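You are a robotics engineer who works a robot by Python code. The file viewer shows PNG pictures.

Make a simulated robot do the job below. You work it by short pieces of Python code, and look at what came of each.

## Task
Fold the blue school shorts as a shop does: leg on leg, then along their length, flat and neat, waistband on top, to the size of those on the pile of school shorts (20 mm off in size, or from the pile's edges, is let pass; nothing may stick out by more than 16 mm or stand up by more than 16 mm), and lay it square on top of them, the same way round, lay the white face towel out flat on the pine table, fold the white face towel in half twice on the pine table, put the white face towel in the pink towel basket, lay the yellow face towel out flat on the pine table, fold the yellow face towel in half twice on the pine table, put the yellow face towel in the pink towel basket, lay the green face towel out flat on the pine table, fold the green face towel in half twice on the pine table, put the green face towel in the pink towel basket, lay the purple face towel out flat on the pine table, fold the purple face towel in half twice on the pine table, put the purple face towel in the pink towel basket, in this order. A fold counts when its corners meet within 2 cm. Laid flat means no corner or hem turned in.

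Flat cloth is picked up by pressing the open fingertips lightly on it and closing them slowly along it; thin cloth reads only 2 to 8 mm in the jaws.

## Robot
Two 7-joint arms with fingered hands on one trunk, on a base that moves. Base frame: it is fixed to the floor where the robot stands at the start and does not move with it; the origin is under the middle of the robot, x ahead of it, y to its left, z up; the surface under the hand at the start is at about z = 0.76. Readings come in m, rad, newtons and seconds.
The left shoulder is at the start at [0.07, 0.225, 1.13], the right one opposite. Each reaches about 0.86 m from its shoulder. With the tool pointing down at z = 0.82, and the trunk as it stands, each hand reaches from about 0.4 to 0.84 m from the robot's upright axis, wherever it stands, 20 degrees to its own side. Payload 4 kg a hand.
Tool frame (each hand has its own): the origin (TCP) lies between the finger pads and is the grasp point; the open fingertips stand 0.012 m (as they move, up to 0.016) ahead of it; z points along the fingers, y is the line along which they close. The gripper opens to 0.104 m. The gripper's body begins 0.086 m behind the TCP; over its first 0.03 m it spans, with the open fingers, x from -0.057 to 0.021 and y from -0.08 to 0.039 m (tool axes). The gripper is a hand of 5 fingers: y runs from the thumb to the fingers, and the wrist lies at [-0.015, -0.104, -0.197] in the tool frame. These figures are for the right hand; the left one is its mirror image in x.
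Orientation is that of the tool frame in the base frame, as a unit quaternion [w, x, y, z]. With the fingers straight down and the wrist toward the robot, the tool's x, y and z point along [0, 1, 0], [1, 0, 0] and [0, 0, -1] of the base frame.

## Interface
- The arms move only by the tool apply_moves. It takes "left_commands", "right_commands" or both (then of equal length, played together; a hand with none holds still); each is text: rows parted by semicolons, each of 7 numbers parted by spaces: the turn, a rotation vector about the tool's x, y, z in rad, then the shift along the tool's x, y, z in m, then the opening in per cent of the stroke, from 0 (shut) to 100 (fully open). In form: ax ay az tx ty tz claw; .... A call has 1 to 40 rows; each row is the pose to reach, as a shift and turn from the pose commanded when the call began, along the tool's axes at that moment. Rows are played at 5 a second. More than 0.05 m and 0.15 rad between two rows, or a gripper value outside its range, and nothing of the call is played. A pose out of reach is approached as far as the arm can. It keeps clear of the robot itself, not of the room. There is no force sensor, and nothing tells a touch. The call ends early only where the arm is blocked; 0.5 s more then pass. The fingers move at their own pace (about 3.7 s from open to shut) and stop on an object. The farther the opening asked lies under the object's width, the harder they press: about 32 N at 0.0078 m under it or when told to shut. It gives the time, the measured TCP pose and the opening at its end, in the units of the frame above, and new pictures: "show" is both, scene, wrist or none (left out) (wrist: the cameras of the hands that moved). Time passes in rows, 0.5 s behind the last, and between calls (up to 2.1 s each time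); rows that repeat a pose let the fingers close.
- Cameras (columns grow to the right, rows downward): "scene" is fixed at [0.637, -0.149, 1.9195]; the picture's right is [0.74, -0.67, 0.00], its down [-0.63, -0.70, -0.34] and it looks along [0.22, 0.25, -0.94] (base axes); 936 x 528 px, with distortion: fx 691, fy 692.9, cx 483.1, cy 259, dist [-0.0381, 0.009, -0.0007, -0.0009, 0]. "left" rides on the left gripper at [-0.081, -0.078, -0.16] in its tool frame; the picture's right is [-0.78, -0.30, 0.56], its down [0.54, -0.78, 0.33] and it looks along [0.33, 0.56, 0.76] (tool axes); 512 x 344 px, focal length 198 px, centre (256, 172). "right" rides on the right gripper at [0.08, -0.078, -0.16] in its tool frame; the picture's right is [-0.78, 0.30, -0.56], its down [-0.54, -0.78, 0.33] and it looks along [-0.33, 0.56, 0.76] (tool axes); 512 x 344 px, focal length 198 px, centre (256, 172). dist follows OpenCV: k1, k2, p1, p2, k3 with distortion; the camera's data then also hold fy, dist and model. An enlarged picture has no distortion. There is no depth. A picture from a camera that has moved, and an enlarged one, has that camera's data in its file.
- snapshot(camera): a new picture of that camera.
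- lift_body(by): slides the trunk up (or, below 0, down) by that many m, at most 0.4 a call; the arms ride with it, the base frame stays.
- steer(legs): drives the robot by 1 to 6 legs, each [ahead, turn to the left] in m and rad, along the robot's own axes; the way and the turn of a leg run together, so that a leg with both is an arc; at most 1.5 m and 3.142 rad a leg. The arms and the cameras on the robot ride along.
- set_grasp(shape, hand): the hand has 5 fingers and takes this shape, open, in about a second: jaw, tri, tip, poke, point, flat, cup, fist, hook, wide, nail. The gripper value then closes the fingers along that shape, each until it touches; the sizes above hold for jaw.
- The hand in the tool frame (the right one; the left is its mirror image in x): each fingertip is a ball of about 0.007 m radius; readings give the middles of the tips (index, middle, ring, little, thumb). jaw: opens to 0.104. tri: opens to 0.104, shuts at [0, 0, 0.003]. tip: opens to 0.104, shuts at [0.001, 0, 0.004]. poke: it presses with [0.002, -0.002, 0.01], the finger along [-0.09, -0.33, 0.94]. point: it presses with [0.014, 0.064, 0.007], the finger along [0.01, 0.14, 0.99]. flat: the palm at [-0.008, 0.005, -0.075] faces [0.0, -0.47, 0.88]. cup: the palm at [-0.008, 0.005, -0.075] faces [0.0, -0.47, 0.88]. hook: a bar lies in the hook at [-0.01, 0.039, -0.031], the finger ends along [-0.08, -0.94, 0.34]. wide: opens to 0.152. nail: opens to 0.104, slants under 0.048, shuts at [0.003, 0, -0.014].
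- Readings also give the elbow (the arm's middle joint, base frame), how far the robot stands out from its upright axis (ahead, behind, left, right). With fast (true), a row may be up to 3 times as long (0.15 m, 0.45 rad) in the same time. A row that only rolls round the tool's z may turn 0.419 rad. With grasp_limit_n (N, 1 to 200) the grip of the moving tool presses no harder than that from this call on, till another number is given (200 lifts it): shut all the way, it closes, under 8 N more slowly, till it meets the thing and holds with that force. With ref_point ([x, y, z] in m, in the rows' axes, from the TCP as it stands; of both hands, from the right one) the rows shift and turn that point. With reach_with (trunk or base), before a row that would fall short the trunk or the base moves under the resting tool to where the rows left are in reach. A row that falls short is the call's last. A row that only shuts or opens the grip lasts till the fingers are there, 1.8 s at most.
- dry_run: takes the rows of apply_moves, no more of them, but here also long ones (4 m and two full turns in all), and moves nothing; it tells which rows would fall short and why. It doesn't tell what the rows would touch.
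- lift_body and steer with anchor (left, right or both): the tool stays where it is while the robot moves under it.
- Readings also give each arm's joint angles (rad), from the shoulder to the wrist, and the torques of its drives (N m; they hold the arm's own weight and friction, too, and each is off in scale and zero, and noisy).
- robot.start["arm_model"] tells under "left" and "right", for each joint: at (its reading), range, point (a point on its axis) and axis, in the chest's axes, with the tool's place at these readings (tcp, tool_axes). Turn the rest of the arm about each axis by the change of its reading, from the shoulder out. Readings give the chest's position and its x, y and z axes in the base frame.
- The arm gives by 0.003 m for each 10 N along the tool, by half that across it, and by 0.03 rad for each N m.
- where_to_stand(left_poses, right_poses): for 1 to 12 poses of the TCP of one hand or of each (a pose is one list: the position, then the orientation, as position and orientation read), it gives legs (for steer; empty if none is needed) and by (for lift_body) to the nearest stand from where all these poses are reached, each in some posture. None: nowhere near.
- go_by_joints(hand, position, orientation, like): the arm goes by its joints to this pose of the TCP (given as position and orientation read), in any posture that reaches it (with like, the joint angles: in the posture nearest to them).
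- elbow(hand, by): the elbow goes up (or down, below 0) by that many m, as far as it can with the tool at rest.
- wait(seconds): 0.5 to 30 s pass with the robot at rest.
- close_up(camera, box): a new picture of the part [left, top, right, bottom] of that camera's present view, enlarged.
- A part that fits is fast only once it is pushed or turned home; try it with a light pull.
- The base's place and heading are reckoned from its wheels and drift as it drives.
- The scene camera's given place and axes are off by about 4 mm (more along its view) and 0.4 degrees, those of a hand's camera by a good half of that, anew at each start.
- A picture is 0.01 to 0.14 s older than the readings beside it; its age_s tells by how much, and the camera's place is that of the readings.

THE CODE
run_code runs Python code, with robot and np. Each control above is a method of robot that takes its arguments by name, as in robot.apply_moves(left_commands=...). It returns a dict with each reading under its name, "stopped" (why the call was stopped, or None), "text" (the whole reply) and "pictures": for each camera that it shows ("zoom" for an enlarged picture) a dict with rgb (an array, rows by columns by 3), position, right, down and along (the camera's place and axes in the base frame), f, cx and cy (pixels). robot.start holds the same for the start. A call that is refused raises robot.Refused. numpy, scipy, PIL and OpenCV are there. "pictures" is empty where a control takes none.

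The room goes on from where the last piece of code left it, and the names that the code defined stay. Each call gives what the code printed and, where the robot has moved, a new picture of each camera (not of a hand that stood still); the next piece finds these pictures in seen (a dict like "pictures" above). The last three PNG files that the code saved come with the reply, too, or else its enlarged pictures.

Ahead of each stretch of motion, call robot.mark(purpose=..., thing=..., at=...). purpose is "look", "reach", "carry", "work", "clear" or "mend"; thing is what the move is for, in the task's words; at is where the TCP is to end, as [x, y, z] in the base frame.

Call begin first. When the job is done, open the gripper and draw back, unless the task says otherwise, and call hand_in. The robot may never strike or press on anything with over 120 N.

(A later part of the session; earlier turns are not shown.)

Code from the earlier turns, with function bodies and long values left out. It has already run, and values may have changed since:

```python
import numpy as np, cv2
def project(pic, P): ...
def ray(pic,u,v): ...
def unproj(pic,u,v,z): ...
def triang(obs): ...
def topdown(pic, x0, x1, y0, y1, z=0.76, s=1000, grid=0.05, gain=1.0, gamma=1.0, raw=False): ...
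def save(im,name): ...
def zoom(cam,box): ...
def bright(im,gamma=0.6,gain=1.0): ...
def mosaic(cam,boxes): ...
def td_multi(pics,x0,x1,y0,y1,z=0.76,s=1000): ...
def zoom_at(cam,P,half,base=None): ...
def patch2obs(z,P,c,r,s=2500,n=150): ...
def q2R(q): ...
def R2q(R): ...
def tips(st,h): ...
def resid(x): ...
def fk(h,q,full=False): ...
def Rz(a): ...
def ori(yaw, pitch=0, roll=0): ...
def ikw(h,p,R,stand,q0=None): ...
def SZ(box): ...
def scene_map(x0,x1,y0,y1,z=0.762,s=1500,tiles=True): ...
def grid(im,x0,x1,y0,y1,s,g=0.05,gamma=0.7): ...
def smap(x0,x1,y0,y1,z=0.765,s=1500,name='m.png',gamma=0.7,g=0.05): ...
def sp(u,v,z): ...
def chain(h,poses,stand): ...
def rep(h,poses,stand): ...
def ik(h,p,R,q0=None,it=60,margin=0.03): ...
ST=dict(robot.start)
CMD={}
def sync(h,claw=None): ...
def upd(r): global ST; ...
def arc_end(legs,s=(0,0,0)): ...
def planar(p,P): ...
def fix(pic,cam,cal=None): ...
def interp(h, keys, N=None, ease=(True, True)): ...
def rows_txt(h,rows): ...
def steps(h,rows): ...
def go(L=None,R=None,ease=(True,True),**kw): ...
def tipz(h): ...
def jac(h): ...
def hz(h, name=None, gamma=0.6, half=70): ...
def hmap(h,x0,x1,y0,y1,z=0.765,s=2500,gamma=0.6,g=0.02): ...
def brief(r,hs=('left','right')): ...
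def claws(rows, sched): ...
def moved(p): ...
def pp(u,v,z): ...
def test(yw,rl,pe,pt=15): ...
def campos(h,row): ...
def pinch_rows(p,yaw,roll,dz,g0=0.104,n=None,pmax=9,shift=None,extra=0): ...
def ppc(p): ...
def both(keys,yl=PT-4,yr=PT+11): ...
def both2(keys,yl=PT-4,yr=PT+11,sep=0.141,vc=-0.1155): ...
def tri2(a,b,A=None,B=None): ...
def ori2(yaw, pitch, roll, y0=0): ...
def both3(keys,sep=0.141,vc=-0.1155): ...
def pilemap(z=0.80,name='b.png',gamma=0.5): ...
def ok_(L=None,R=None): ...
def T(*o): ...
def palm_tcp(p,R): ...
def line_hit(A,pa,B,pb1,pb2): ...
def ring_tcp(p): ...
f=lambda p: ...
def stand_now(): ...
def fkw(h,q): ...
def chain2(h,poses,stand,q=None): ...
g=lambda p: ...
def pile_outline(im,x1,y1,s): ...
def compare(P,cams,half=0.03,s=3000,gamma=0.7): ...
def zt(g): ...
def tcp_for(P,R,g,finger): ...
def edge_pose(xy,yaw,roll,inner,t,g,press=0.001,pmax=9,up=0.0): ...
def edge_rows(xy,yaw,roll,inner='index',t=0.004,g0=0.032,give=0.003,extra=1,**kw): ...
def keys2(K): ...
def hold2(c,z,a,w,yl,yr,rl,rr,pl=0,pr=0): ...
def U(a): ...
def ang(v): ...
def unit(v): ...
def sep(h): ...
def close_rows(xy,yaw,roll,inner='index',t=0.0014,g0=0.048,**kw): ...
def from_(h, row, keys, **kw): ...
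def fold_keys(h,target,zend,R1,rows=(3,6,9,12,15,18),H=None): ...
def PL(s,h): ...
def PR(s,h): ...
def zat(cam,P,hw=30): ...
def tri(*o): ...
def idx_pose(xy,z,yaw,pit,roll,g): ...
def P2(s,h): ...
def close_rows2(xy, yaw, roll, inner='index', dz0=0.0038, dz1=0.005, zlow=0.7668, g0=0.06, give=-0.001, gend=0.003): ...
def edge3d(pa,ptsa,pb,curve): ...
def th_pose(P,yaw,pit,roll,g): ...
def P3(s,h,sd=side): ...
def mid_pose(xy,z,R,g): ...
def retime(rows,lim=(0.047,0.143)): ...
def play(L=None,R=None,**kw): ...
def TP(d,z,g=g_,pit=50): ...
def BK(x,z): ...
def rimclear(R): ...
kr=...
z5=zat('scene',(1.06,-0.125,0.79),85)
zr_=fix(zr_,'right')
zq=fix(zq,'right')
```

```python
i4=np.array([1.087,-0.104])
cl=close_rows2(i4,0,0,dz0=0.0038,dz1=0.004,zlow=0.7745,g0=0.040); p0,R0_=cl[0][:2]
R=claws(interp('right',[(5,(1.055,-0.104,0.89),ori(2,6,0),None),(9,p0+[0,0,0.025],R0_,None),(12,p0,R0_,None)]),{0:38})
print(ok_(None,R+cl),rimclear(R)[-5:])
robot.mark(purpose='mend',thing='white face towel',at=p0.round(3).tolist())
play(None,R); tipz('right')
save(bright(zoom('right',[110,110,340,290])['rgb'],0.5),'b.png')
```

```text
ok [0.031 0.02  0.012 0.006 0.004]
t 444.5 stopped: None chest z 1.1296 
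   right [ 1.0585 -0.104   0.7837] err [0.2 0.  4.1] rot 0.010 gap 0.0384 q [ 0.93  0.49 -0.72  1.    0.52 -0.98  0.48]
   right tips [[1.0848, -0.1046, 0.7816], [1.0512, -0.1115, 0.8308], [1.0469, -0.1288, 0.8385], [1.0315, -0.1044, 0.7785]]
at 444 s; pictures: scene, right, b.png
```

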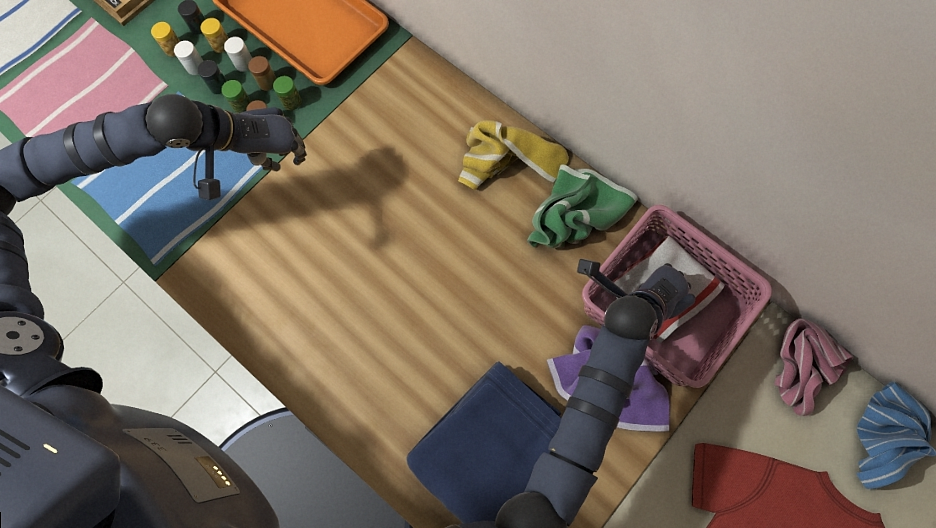

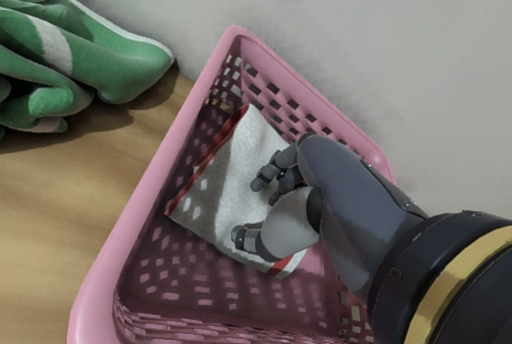

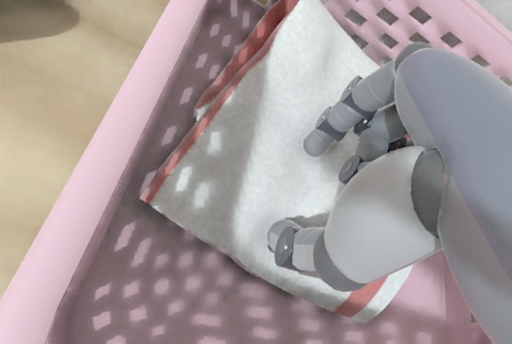

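```python
cl=close_rows2(i4-[0.001,0],0,0,dz0=0.004,dz1=0.004,zlow=0.7762,g0=0.039)
play(None,cl[1:]); tipz('right'); print(sep('right'))
save(bright(zoom('right',[130,130,330,290])['rgb'],0.5),'b.png')
```

```text
t 446.6 stopped: None chest z 1.13 
   right [ 1.0761 -0.1037  0.7855] err [-0.1  0.3  2.2] rot 0.007 gap 0.0065 q [ 0.91  0.5  -0.74  1.01  0.45 -0.84  0.55]
   right tips [[1.0843, -0.1022, 0.783], [1.0612, -0.113, 0.8374], [1.0575, -0.1292, 0.8423], [1.0613, -0.1042, 0.7795]]
0.023295707759155973
at 447 s; pictures: scene, right, b.png
```

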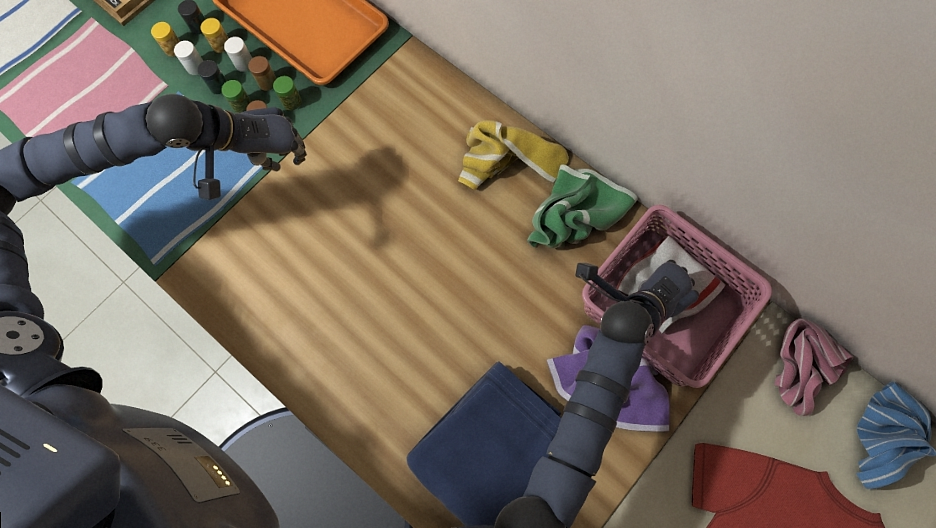

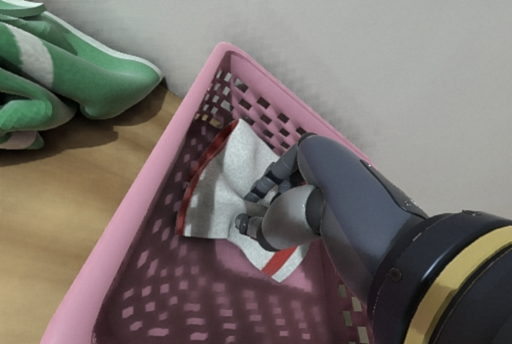

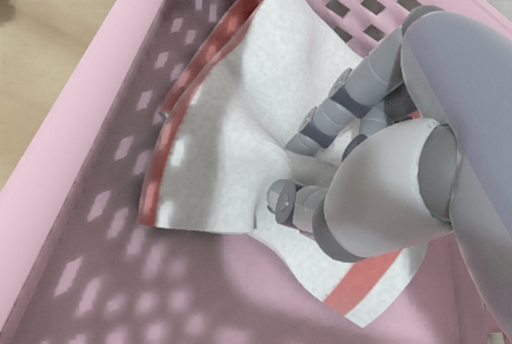

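```python
robot.mark(purpose='mend',thing='white face towel',at=[1.10,-0.108,0.915])
go(None,[(2,(1.078,-0.104,0.797),ori(0,10,0),None),(6,(1.098,-0.106,0.865),ori(2,12,0),None),(9,(1.10,-0.109,0.915),ori(4,12,0),None)]); print(sep('right'))
zr_=zoom('right',[120,150,340,320]); save(bright(zr_['rgb'],0.5),'b.png')
save(hmap('right',0.95,1.19,-0.24,0.0,0.775,3300,0.55,0.02),'a.png')
```

```text
t 448.7 stopped: None chest z 1.13 
   right [ 1.1003 -0.1092  0.9147] err [ 0.3 -0.2 -0.3] rot 0.004 gap 0.0006 q [ 1.12  0.52 -0.69  1.02  0.61 -1.03  0.35]
0.016757386431063764
at 449 s; pictures: scene, right, b.png, a.png
```

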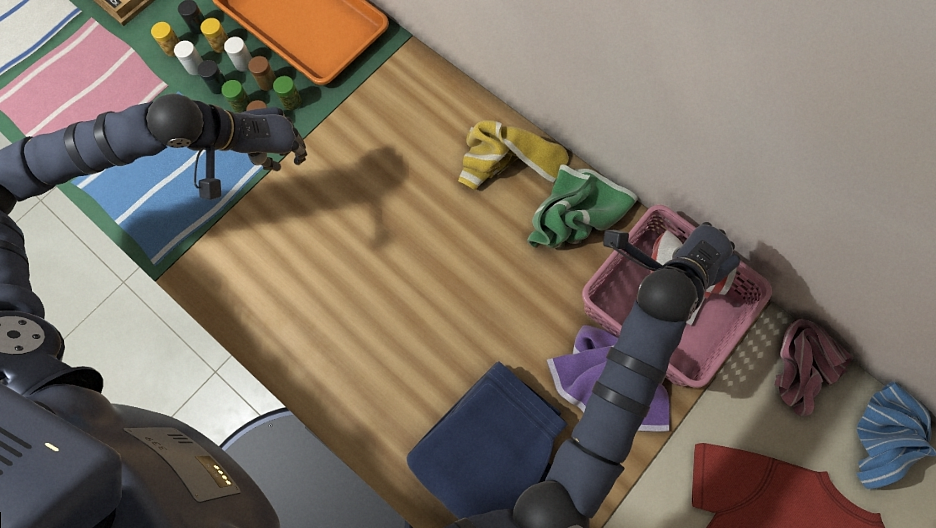

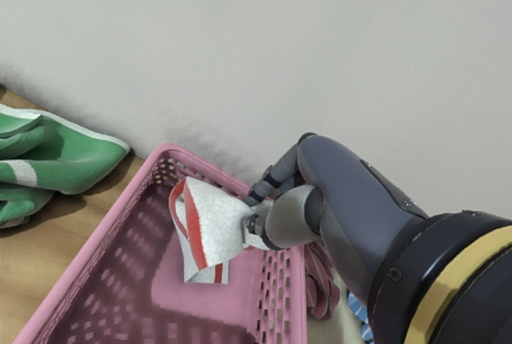

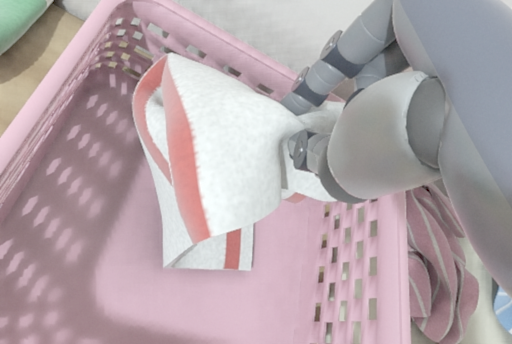

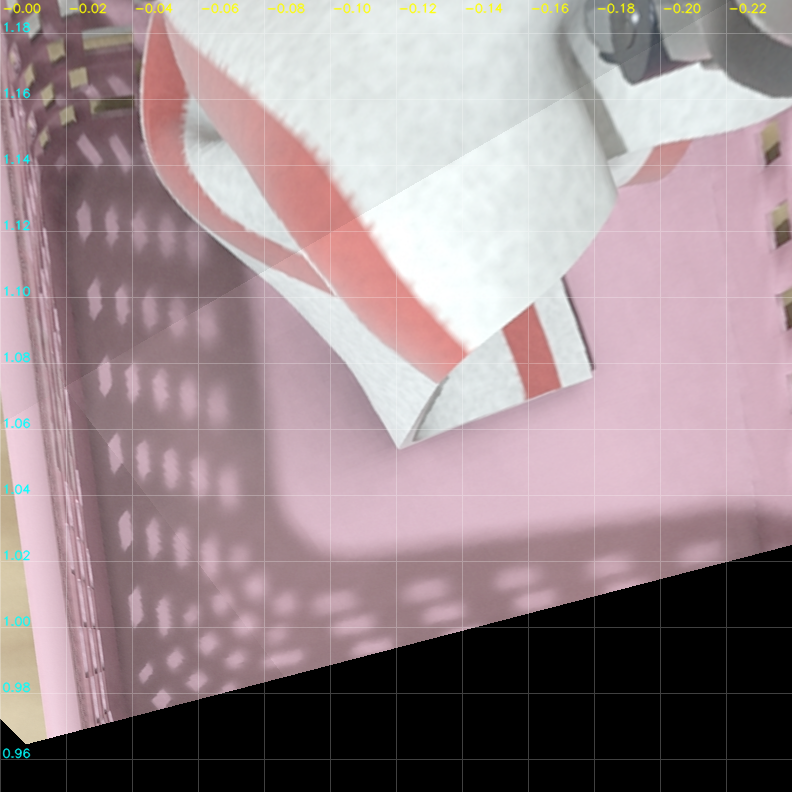

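```python
robot.mark(purpose='mend',thing='white face towel',at=[1.065,-0.104,0.80])
kr=[(3,(1.097,-0.106,0.862),ori(2,10,0),None),(7,(1.076,-0.104,0.805),ori(0,8,0),None),(8,(1.074,-0.104,0.80),None,None),(12,(1.066,-0.104,0.808),ori(0,4,0),None),(16,(1.045,-0.104,0.85),ori(0,2,0),None)]
play(None,claws(interp('right',kr),{7:32}))
zr_=zoom('right',[110,120,340,300]); save(bright(zr_['rgb'],0.5),'b.png')
save(hmap('right',0.95,1.19,-0.24,0.0,0.778,3300,0.55,0.02),'a.png')
```

```text
t 452.9 stopped: None chest z 1.1296 
   right [ 1.045  -0.1046  0.8495] err [ 0.  -0.6 -0.5] rot 0.004 gap 0.0306 q [ 1.    0.56 -0.71  1.16  0.59 -1.18  0.5 ]
at 453 s; pictures: scene, right, b.png, a.png
```

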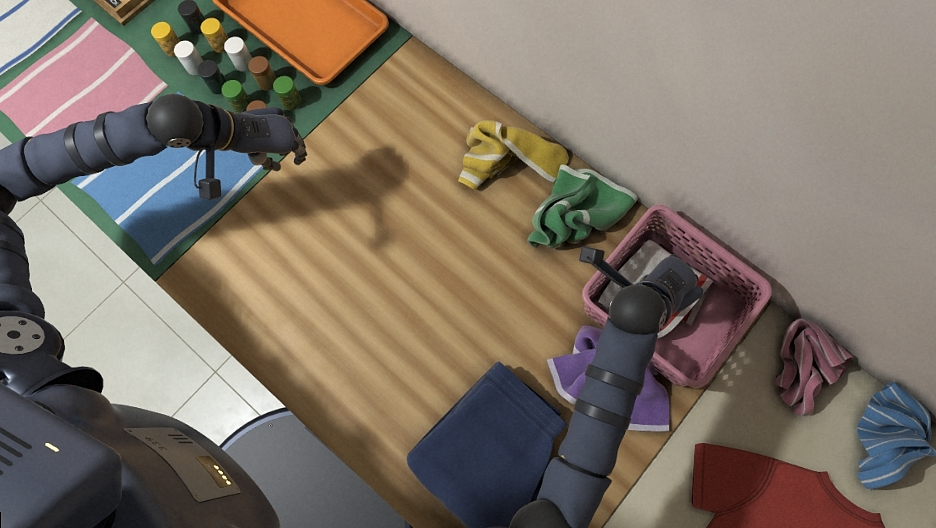

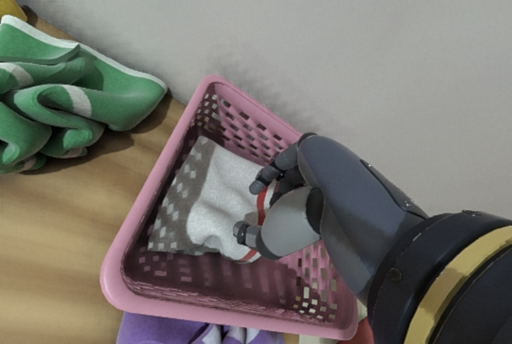

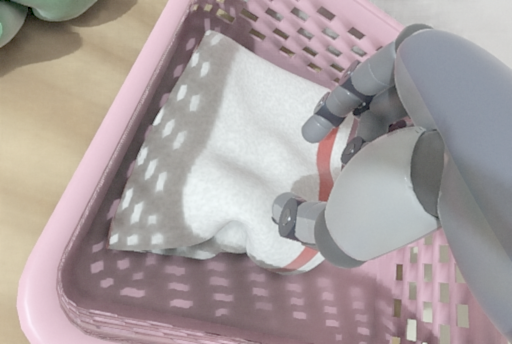

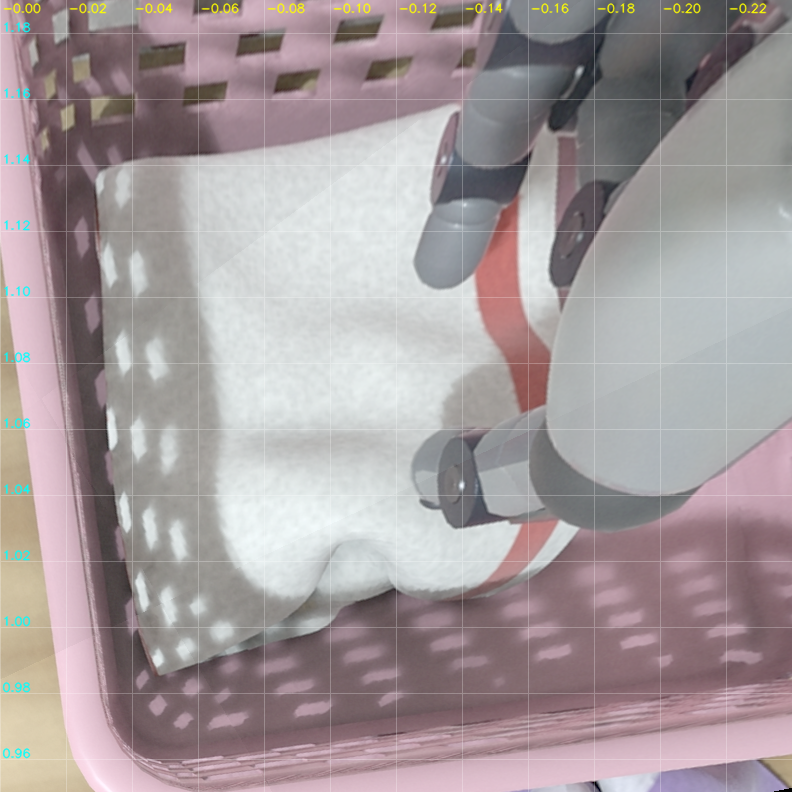

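```python
save(bright(zoom('right',[135,195,285,285])['rgb'],0.45),'b.png')
z5=zat('scene',(1.06,-0.115,0.79),70); save(bright(z5['rgb'],0.55),'c.png')
```

```text
at 453 s; pictures: b.png, c.png
```

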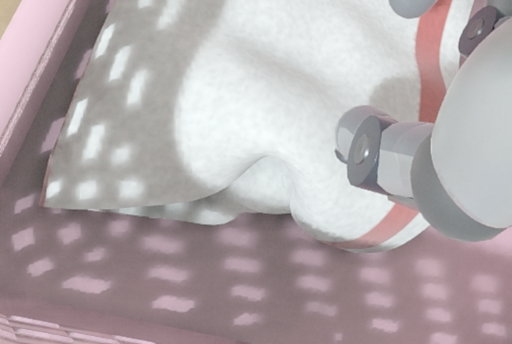

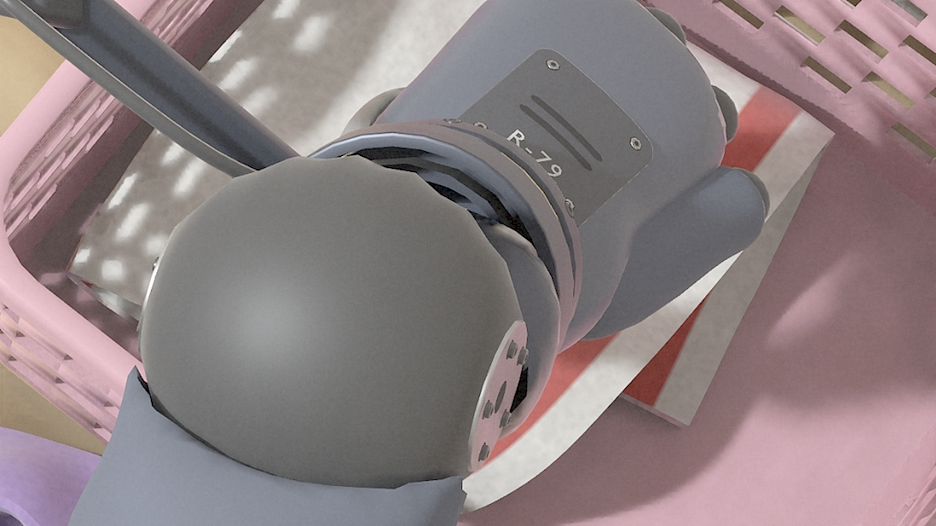

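```python
for uv in [(690,422),(625,396),(760,280),(835,135)]: print(uv,unproj(z5,*uv,0.772).round(4))
for uv in [(800,180),(700,305),(610,405),(520,490)]: print('top edge',uv,unproj(z5,*uv,0.795).round(4))
print(CMD['left'][0],CMD['right'][0])
```

```text
(690, 422) [ 1.0785 -0.1817  0.772 ]
(625, 396) [ 1.0712 -0.1659  0.772 ]
(760, 280) [ 1.1199 -0.1683  0.772 ]
(835, 135) [ 1.1638 -0.155   0.772 ]
top edge (800, 180) [ 1.1374 -0.157   0.795 ]
top edge (700, 305) [ 1.0939 -0.1623  0.795 ]
top edge (610, 405) [ 1.0578 -0.1647  0.795 ]
top edge (520, 490) [ 1.0251 -0.1645  0.795 ]
[0.74  0.46  0.885] [ 1.045 -0.104  0.85 ]
at 453 s; pictures: none, as the robot has not moved
```

```python
i4=np.array([1.119,-0.1555]); yw=21
cl=close_rows2(i4,yw,4,dz0=0.0016,dz1=0.002,zlow=0.7745,g0=0.044); p0,R0_=cl[0][:2]
off=np.r_[U(yw-90)*0.015,0]
R=claws(interp('right',[(5,p0+off+[0,0,0.045],R0_,None),(8,p0+off+[0,0,0.006],R0_,None),(11,p0+[0,0,0.005],R0_,None),(13,p0,R0_,None)]),{0:42})
print(ok_(None,R+cl),rimclear(R)[-5:])
robot.mark(purpose='mend',thing='white face towel',at=p0.round(3).tolist())
play(None,R); tipz('right')
save(bright(zoom('right',[170,140,340,280])['rgb'],0.5),'b.png')
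```

```text
right hand would fall short: row 5.. (row 5: the arm is stretched; short by 0.003 m and 0.017 rad; the last pose is in reach with the trunk moved by - [0.052 0.049 0.048 0.047 0.047]
DRY: right hand would fall short: row 5, 6, 7, 8, 9, 10, 11, 12, 13 (row 5: the arm is stretched; short by 0.003 m and 0.017 rad; the last pose is in reach with the trunk moved by -0.05 m; with reach_with the robot looks for a place from which the rows are in reach)
Traceback (most recent call last):
  File "code195", line 7, in <module>
    play(None,R); tipz('right')
    ~~~~^^^^^^^^
  File "code168", line 22, in play
    return _play0(rows.get('left'),rows.get('right'),**kw)
  File "code29", line 20, in play
    if not ok: raise RuntimeError('not in reach; nothing moved')
               ^^^^^^^^^^^^^^^^^^^^^^^^^^^^^^^^^^^^^^^^^^^^^^^^^
RuntimeError: not in reach; nothing moved
at 453 s; pictures: scene
```

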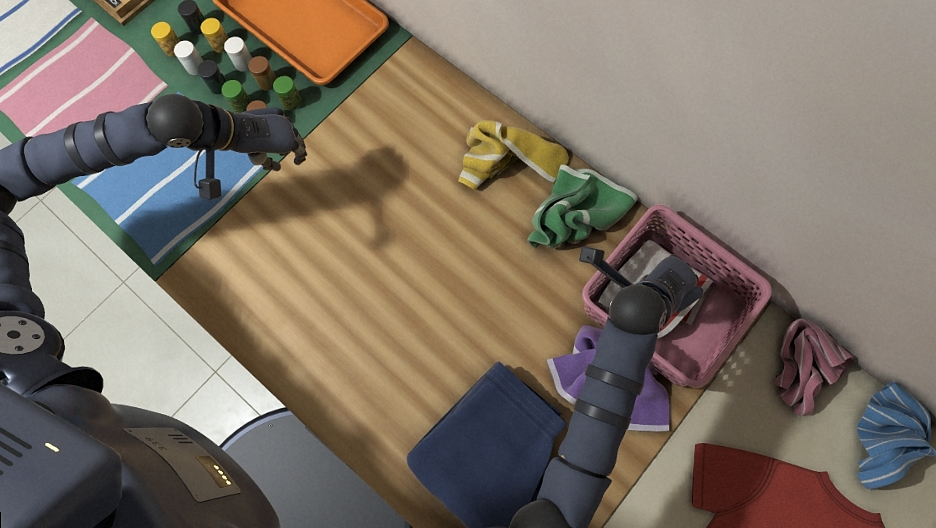

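```python
for yw,rol in ((19,-2),(17,-5),(14,-8)):
    cl=close_rows2(i4,yw,rol,dz0=0.0016,dz1=0.003,zlow=0.7745,g0=0.044); p0,R0_=cl[0][:2]
    off=np.r_[U(yw-90)*0.015,0]
    R=claws(interp('right',[(5,p0+off+[0,0,0.045],R0_,None),(8,p0+off+[0,0,0.006],R0_,None),(11,p0+[0,0,0.005],R0_,None),(13,p0,R0_,None)]),{0:42})
    res=ok_(None,R+cl); print(yw,rol,res)
    if res=='ok': break
print(ST['stands out'],ST['trunk travel left (down, up)'])
```

```text
19 -2 ok
[0.78, 0.27, 0.6, 0.46] [-0.624, 0.316]
at 453 s; pictures: scene
```

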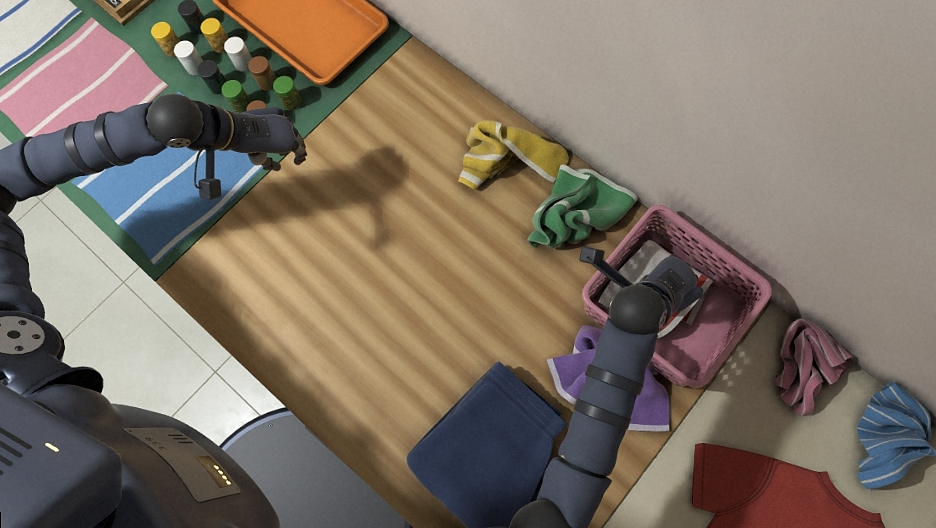

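```python
robot.mark(purpose='mend',thing='white face towel',at=p0.round(3).tolist())
play(None,R); tipz('right')
save(bright(zoom('right',[170,140,340,280])['rgb'],0.5),'b.png')
z5=zat('scene',(1.10,-0.16,0.79),50); save(bright(z5['rgb'],0.55),'c.png')
```

```text
t 456.0 stopped: None chest z 1.1297 
   right [ 1.0902 -0.1653  0.7785] err [0.1 0.1 0.1] rot 0.005 gap 0.0441 q [ 1.13  0.43 -0.63  0.45  0.96 -0.84 -0.42]
   right tips [[1.1177, -0.1556, 0.7751], [1.0867, -0.173, 0.8253], [1.0899, -0.1901, 0.8341], [1.0625, -0.1744, 0.7747]]
at 456 s; pictures: scene, right, b.png, c.png
```

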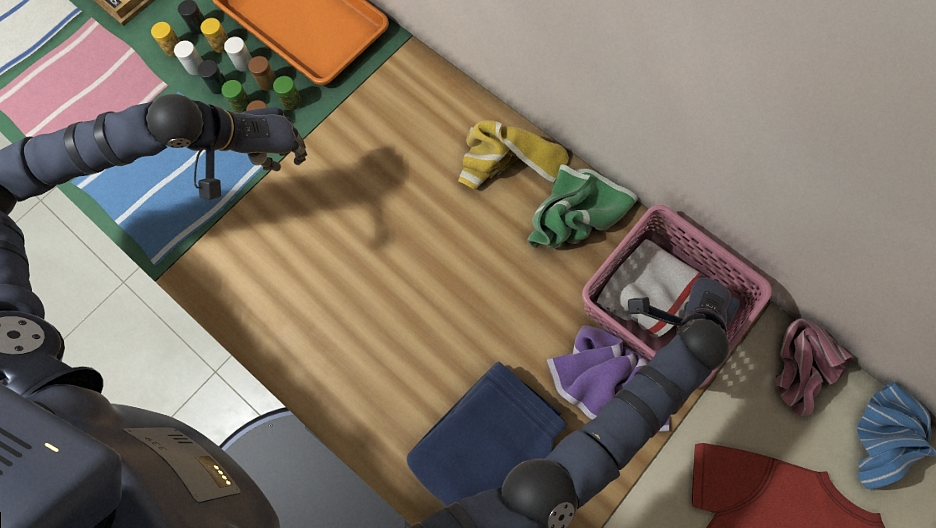

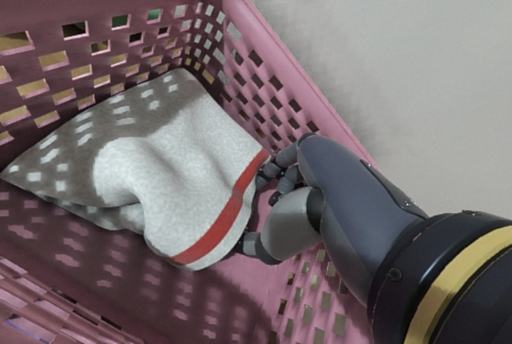

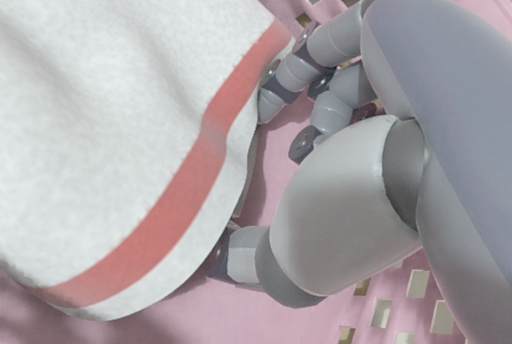

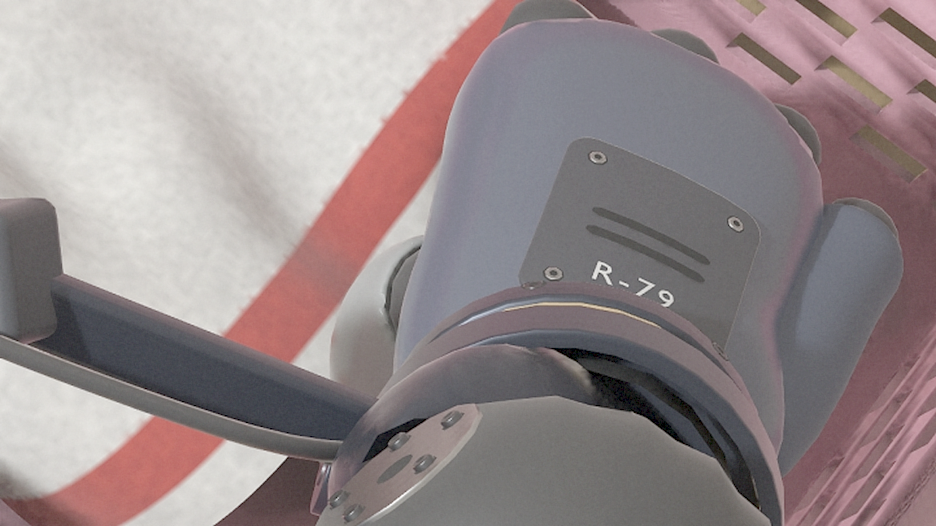

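```python
zq=fix(zoom('right',[225,170,295,250]),'right'); save(bright(zq['rgb'],0.5),'b.png'); print(zq['rgb'].shape)
save(hmap('right',1.03,1.16,-0.21,-0.10,0.769,6500,0.5,0.01),'a.png')
```

```text
(344, 512, 3)
at 456 s; pictures: b.png, a.png
```

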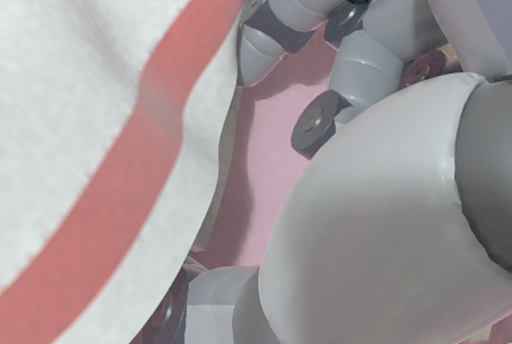

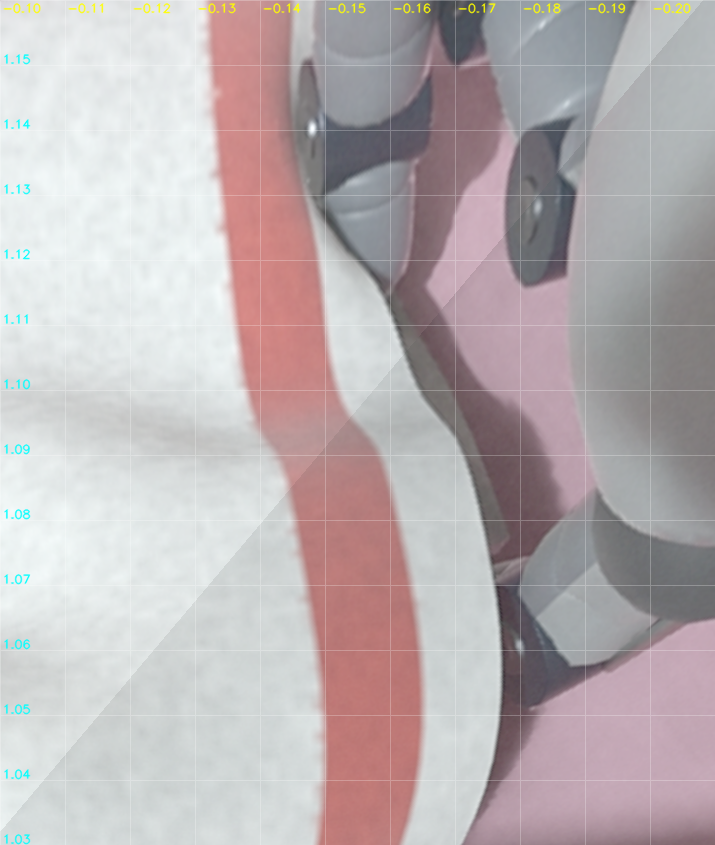

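```python
i4=i4+0.0095*U(112); yw,rol=21,-2
cl=close_rows2(i4,yw,rol,dz0=0.0016,dz1=0.003,zlow=0.7705,g0=0.044); p0,R0_=cl[0][:2]
R=interp('right',[(3,p0+[0,0,0.006],R0_,None),(5,p0,R0_,None)])
robot.mark(purpose='mend',thing='white face towel',at=p0.round(3).tolist())
play(None,R); tipz('right')
save(hmap('right',1.03,1.16,-0.21,-0.10,0.769,6500,0.5,0.01),'a.png')
```

```text
t 457.3 stopped: None chest z 1.1297 
   right [ 1.087  -0.1577  0.7769] err [ 0.1 -0.1  2.5] rot 0.007 gap 0.0445 q [ 1.11  0.43 -0.62  0.48  0.97 -0.85 -0.43]
   right tips [[1.1142, -0.1471, 0.7736], [1.0837, -0.1656, 0.8237], [1.0874, -0.1827, 0.8324], [1.0596, -0.1677, 0.773]]
at 457 s; pictures: scene, right, a.png
```

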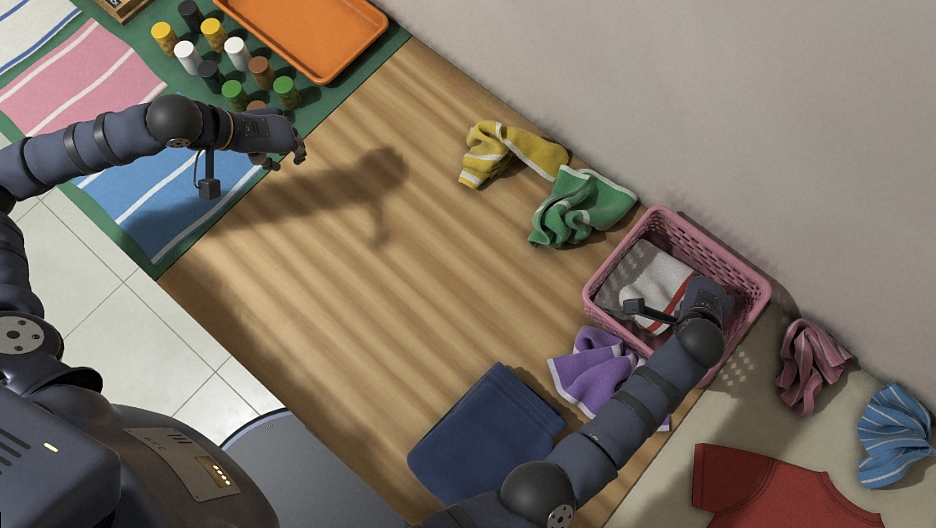

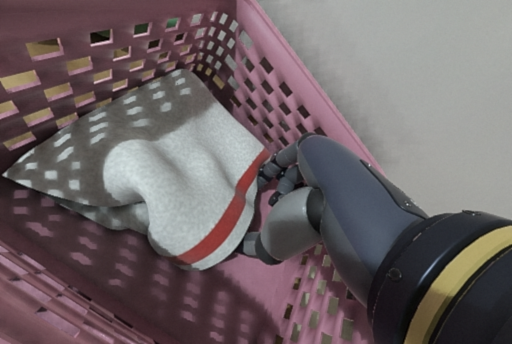

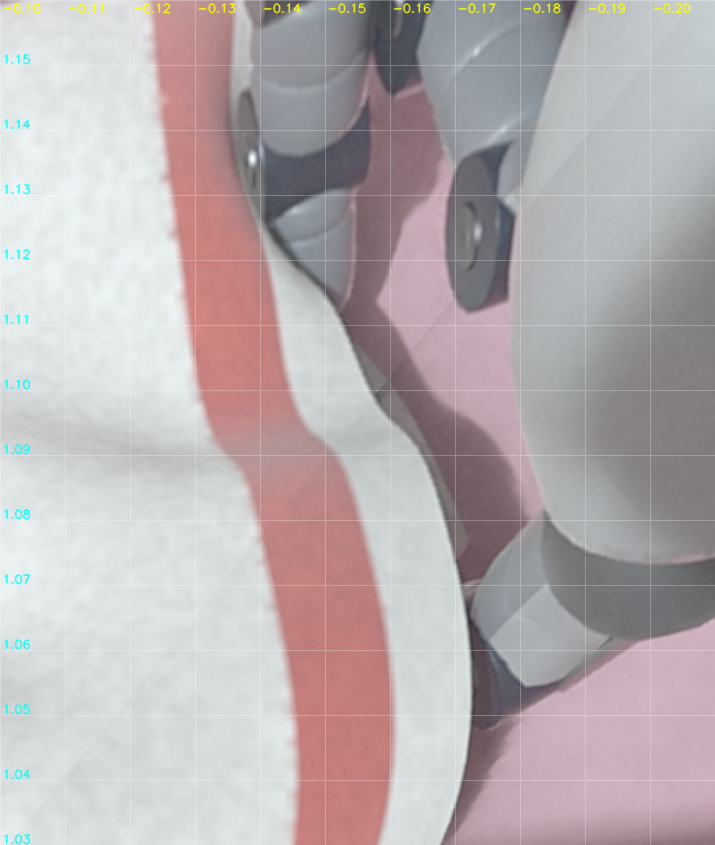

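```python
pa=CMD['right'][0].copy(); i4=i4+0.011*U(112)
cl=close_rows2(i4,yw,rol,dz0=0.0016,dz1=0.003,zlow=0.7708,g0=0.044); p0,R0_=cl[0][:2]
R=interp('right',[(2,pa+[0,0,0.012],R0_,None),(4,p0+[0,0,0.012],R0_,None),(6,p0,R0_,None)])
robot.mark(purpose='mend',thing='white face towel',at=p0.round(3).tolist())
play(None,R); tipz('right')
save(hmap('right',1.03,1.16,-0.20,-0.09,0.769,6500,0.5,0.01),'a.png')
```

```text
t 458.9 stopped: None chest z 1.1297 
   right [ 1.083  -0.1478  0.7771] err [ 0.2 -0.4  2.4] rot 0.007 gap 0.0445 q [ 1.08  0.44 -0.63  0.57  0.94 -0.87 -0.36]
   right tips [[1.1102, -0.1372, 0.7738], [1.0797, -0.1557, 0.8239], [1.0834, -0.1728, 0.8326], [1.0556, -0.1578, 0.7732]]
at 459 s; pictures: scene, right, a.png
```

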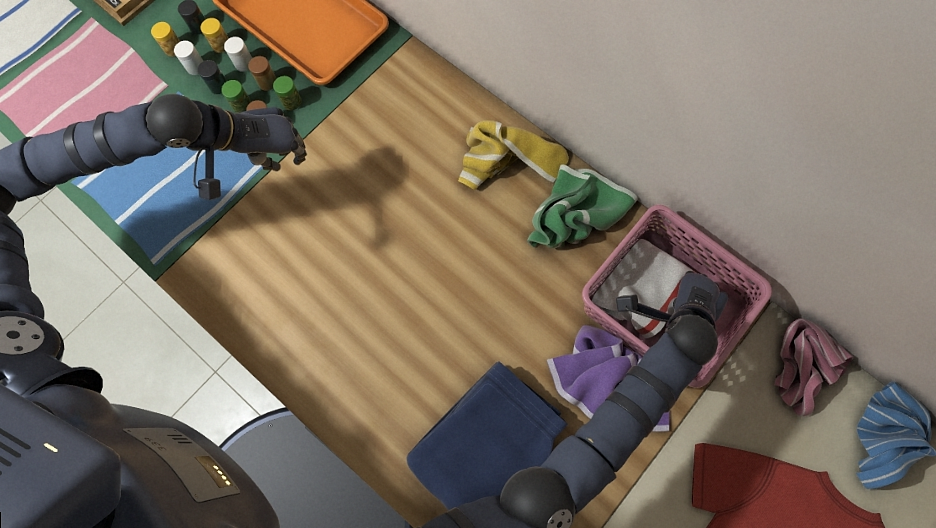

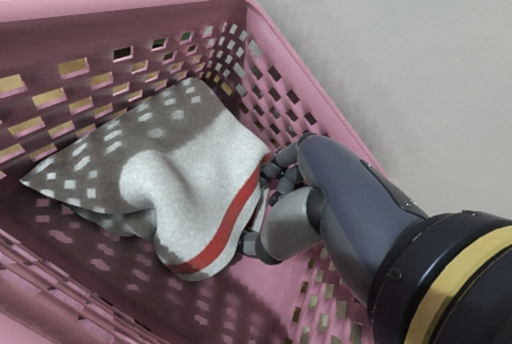

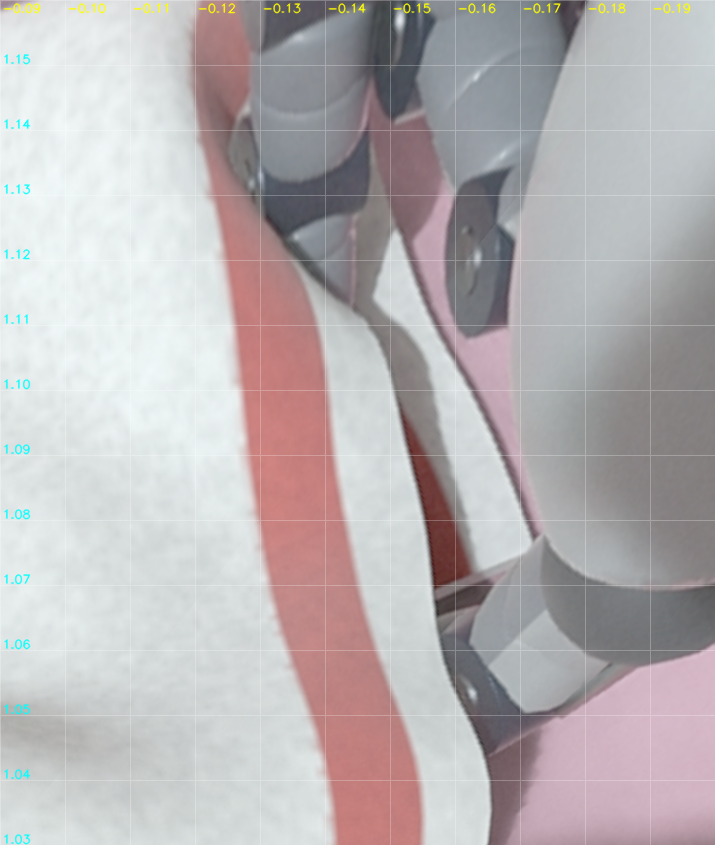

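```python
R=cl[1:]
R+=from_('right',R[-1],[(1,None,None,None),(4,(1.095,-0.165,0.815),ori(21,12,-2),None),(8,(1.075,-0.16,0.90),ori(21,18,-2),None)])
robot.mark(purpose='mend',thing='white face towel',at=[1.075,-0.16,0.90])
play(None,R); print(sep('right'))
save(bright(zoom('right',[110,130,340,320])['rgb'],0.5),'b.png')
```

```text
t 462.8 stopped: None chest z 1.1292 
   right [ 1.0744 -0.1607  0.8999] err [-0.6 -0.7 -0.1] rot 0.003 gap 0.0000 q [ 0.94  0.7  -0.56  1.14  0.98 -0.87 -0.15]
0.01785525132839076
at 463 s; pictures: scene, right, b.png
```

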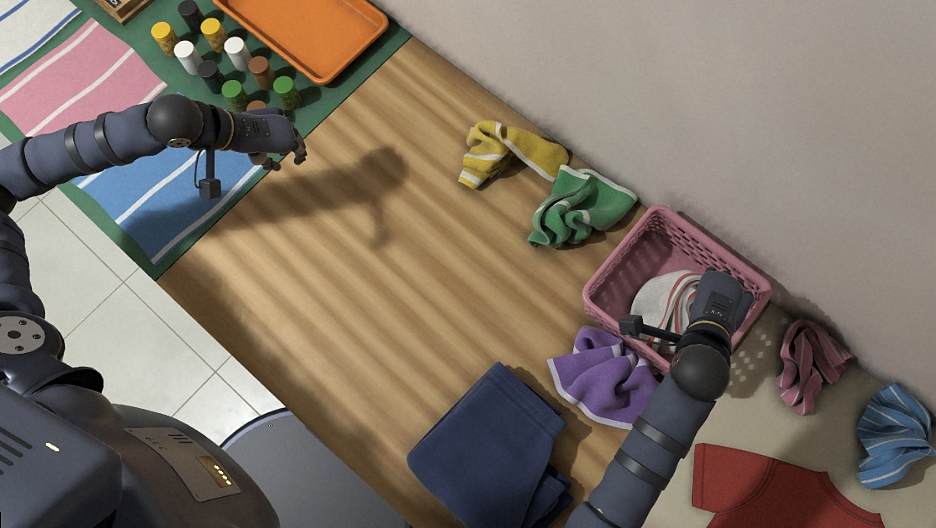

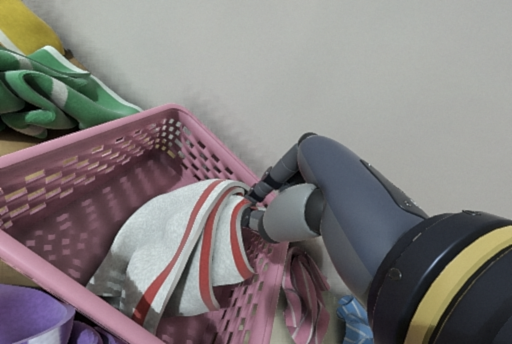

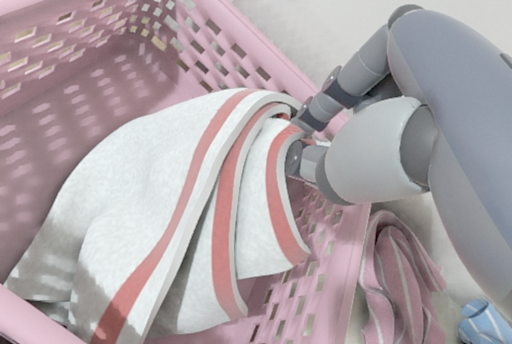

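```python
robot.mark(purpose='mend',thing='white face towel',at=[0.86,0.17,1.10])
kr=[(5,(1.04,-0.14,1.06),ori(25,30,0),None),(9,(0.97,-0.03,1.13),ori(30,35,0),None),(16,(0.865,0.17,1.11),ori(35,35,0),None)]
kl=[(16,(0.70,0.44,0.93),ori(-45,45,0),None)]
go(kl,kr); print(sep('right'))
save(bright(zoom('right',[110,150,370,344])['rgb'],0.7),'b.png')
z2=zat('left',(0.865,0.17,0.96),130); save(bright(z2['rgb'],0.7),'a.png')
```

```text
t 467.4 stopped: None chest z 1.1292 
   left [0.7002 0.4401 0.93  ] err [0.2 0.1 0. ] rot 0.006 gap 0.0179 q [-0.31  1.3   0.08  1.94  2.74 -0.6  -1.58]
   right [0.8653 0.1706 1.1102] err [0.3 0.6 0.2] rot 0.003 gap 0.0000 q [ 1.11  0.38 -0.74  2.01  0.5  -1.35  0.65]
0.016972035823671832
at 469 s; pictures: scene, right, left, b.png, a.png
```

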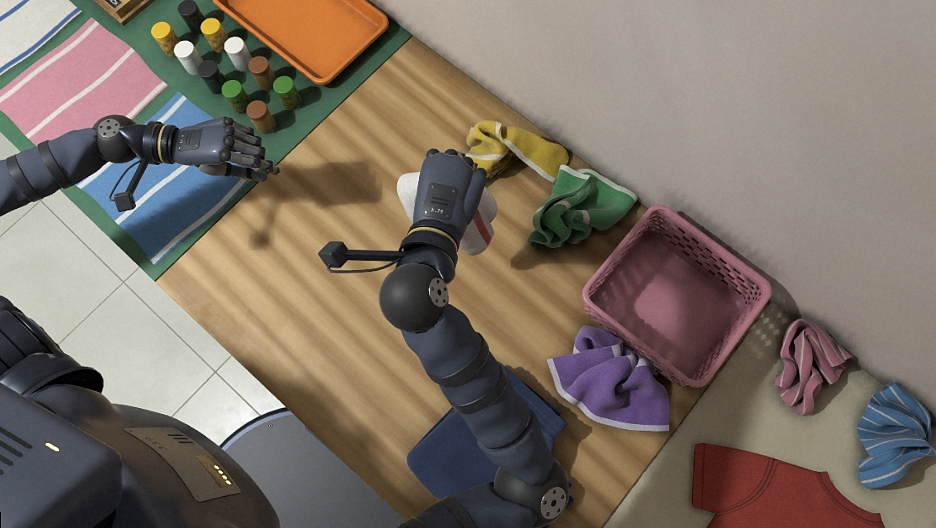

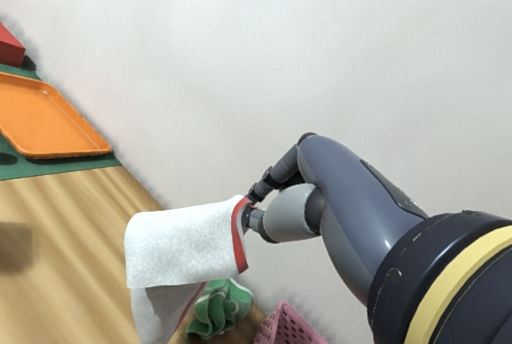

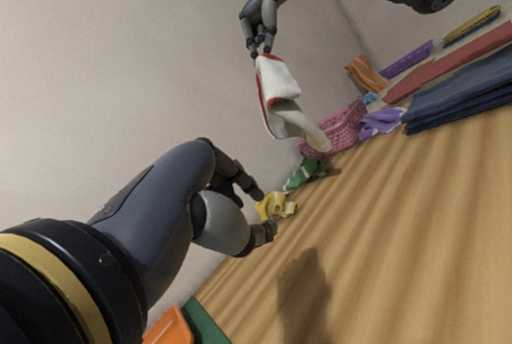

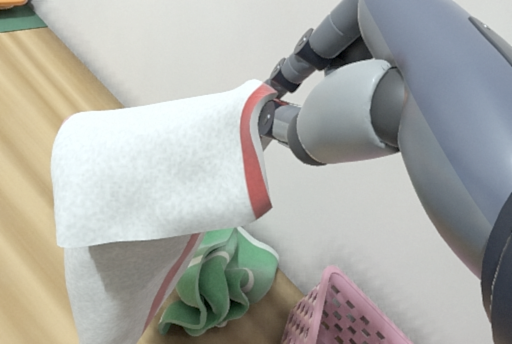

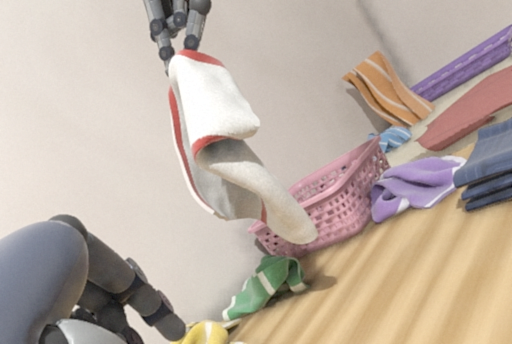

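```python
import inspect
s=robot.snapshot(camera='scene')['pictures']['scene']
z=zat('scene',[0.85,0.2,0.95],hw=150)
save(bright(z['rgb'],0.8),'a.png')
l=robot.snapshot(camera='left')['pictures']['left']; r=robot.snapshot(camera='right')['pictures']['right']
import cv2
save(np.hstack([cv2.resize(bright(l['rgb'],0.7),None,fx=1.6,fy=1.6,interpolation=cv2.INTER_CUBIC),cv2.resize(bright(r['rgb'],0.7),None,fx=1.6,fy=1.6,interpolation=cv2.INTER_CUBIC)]),'b.png')
save(s['rgb'],'c.png')
print(ST['right_position'],ST['left_position'],sep('right'))
```

```text
[0.8653, 0.1706, 1.1102] [0.7002, 0.4401, 0.93] 0.016972035823671832
at 470 s; pictures: a.png, b.png, c.png
```

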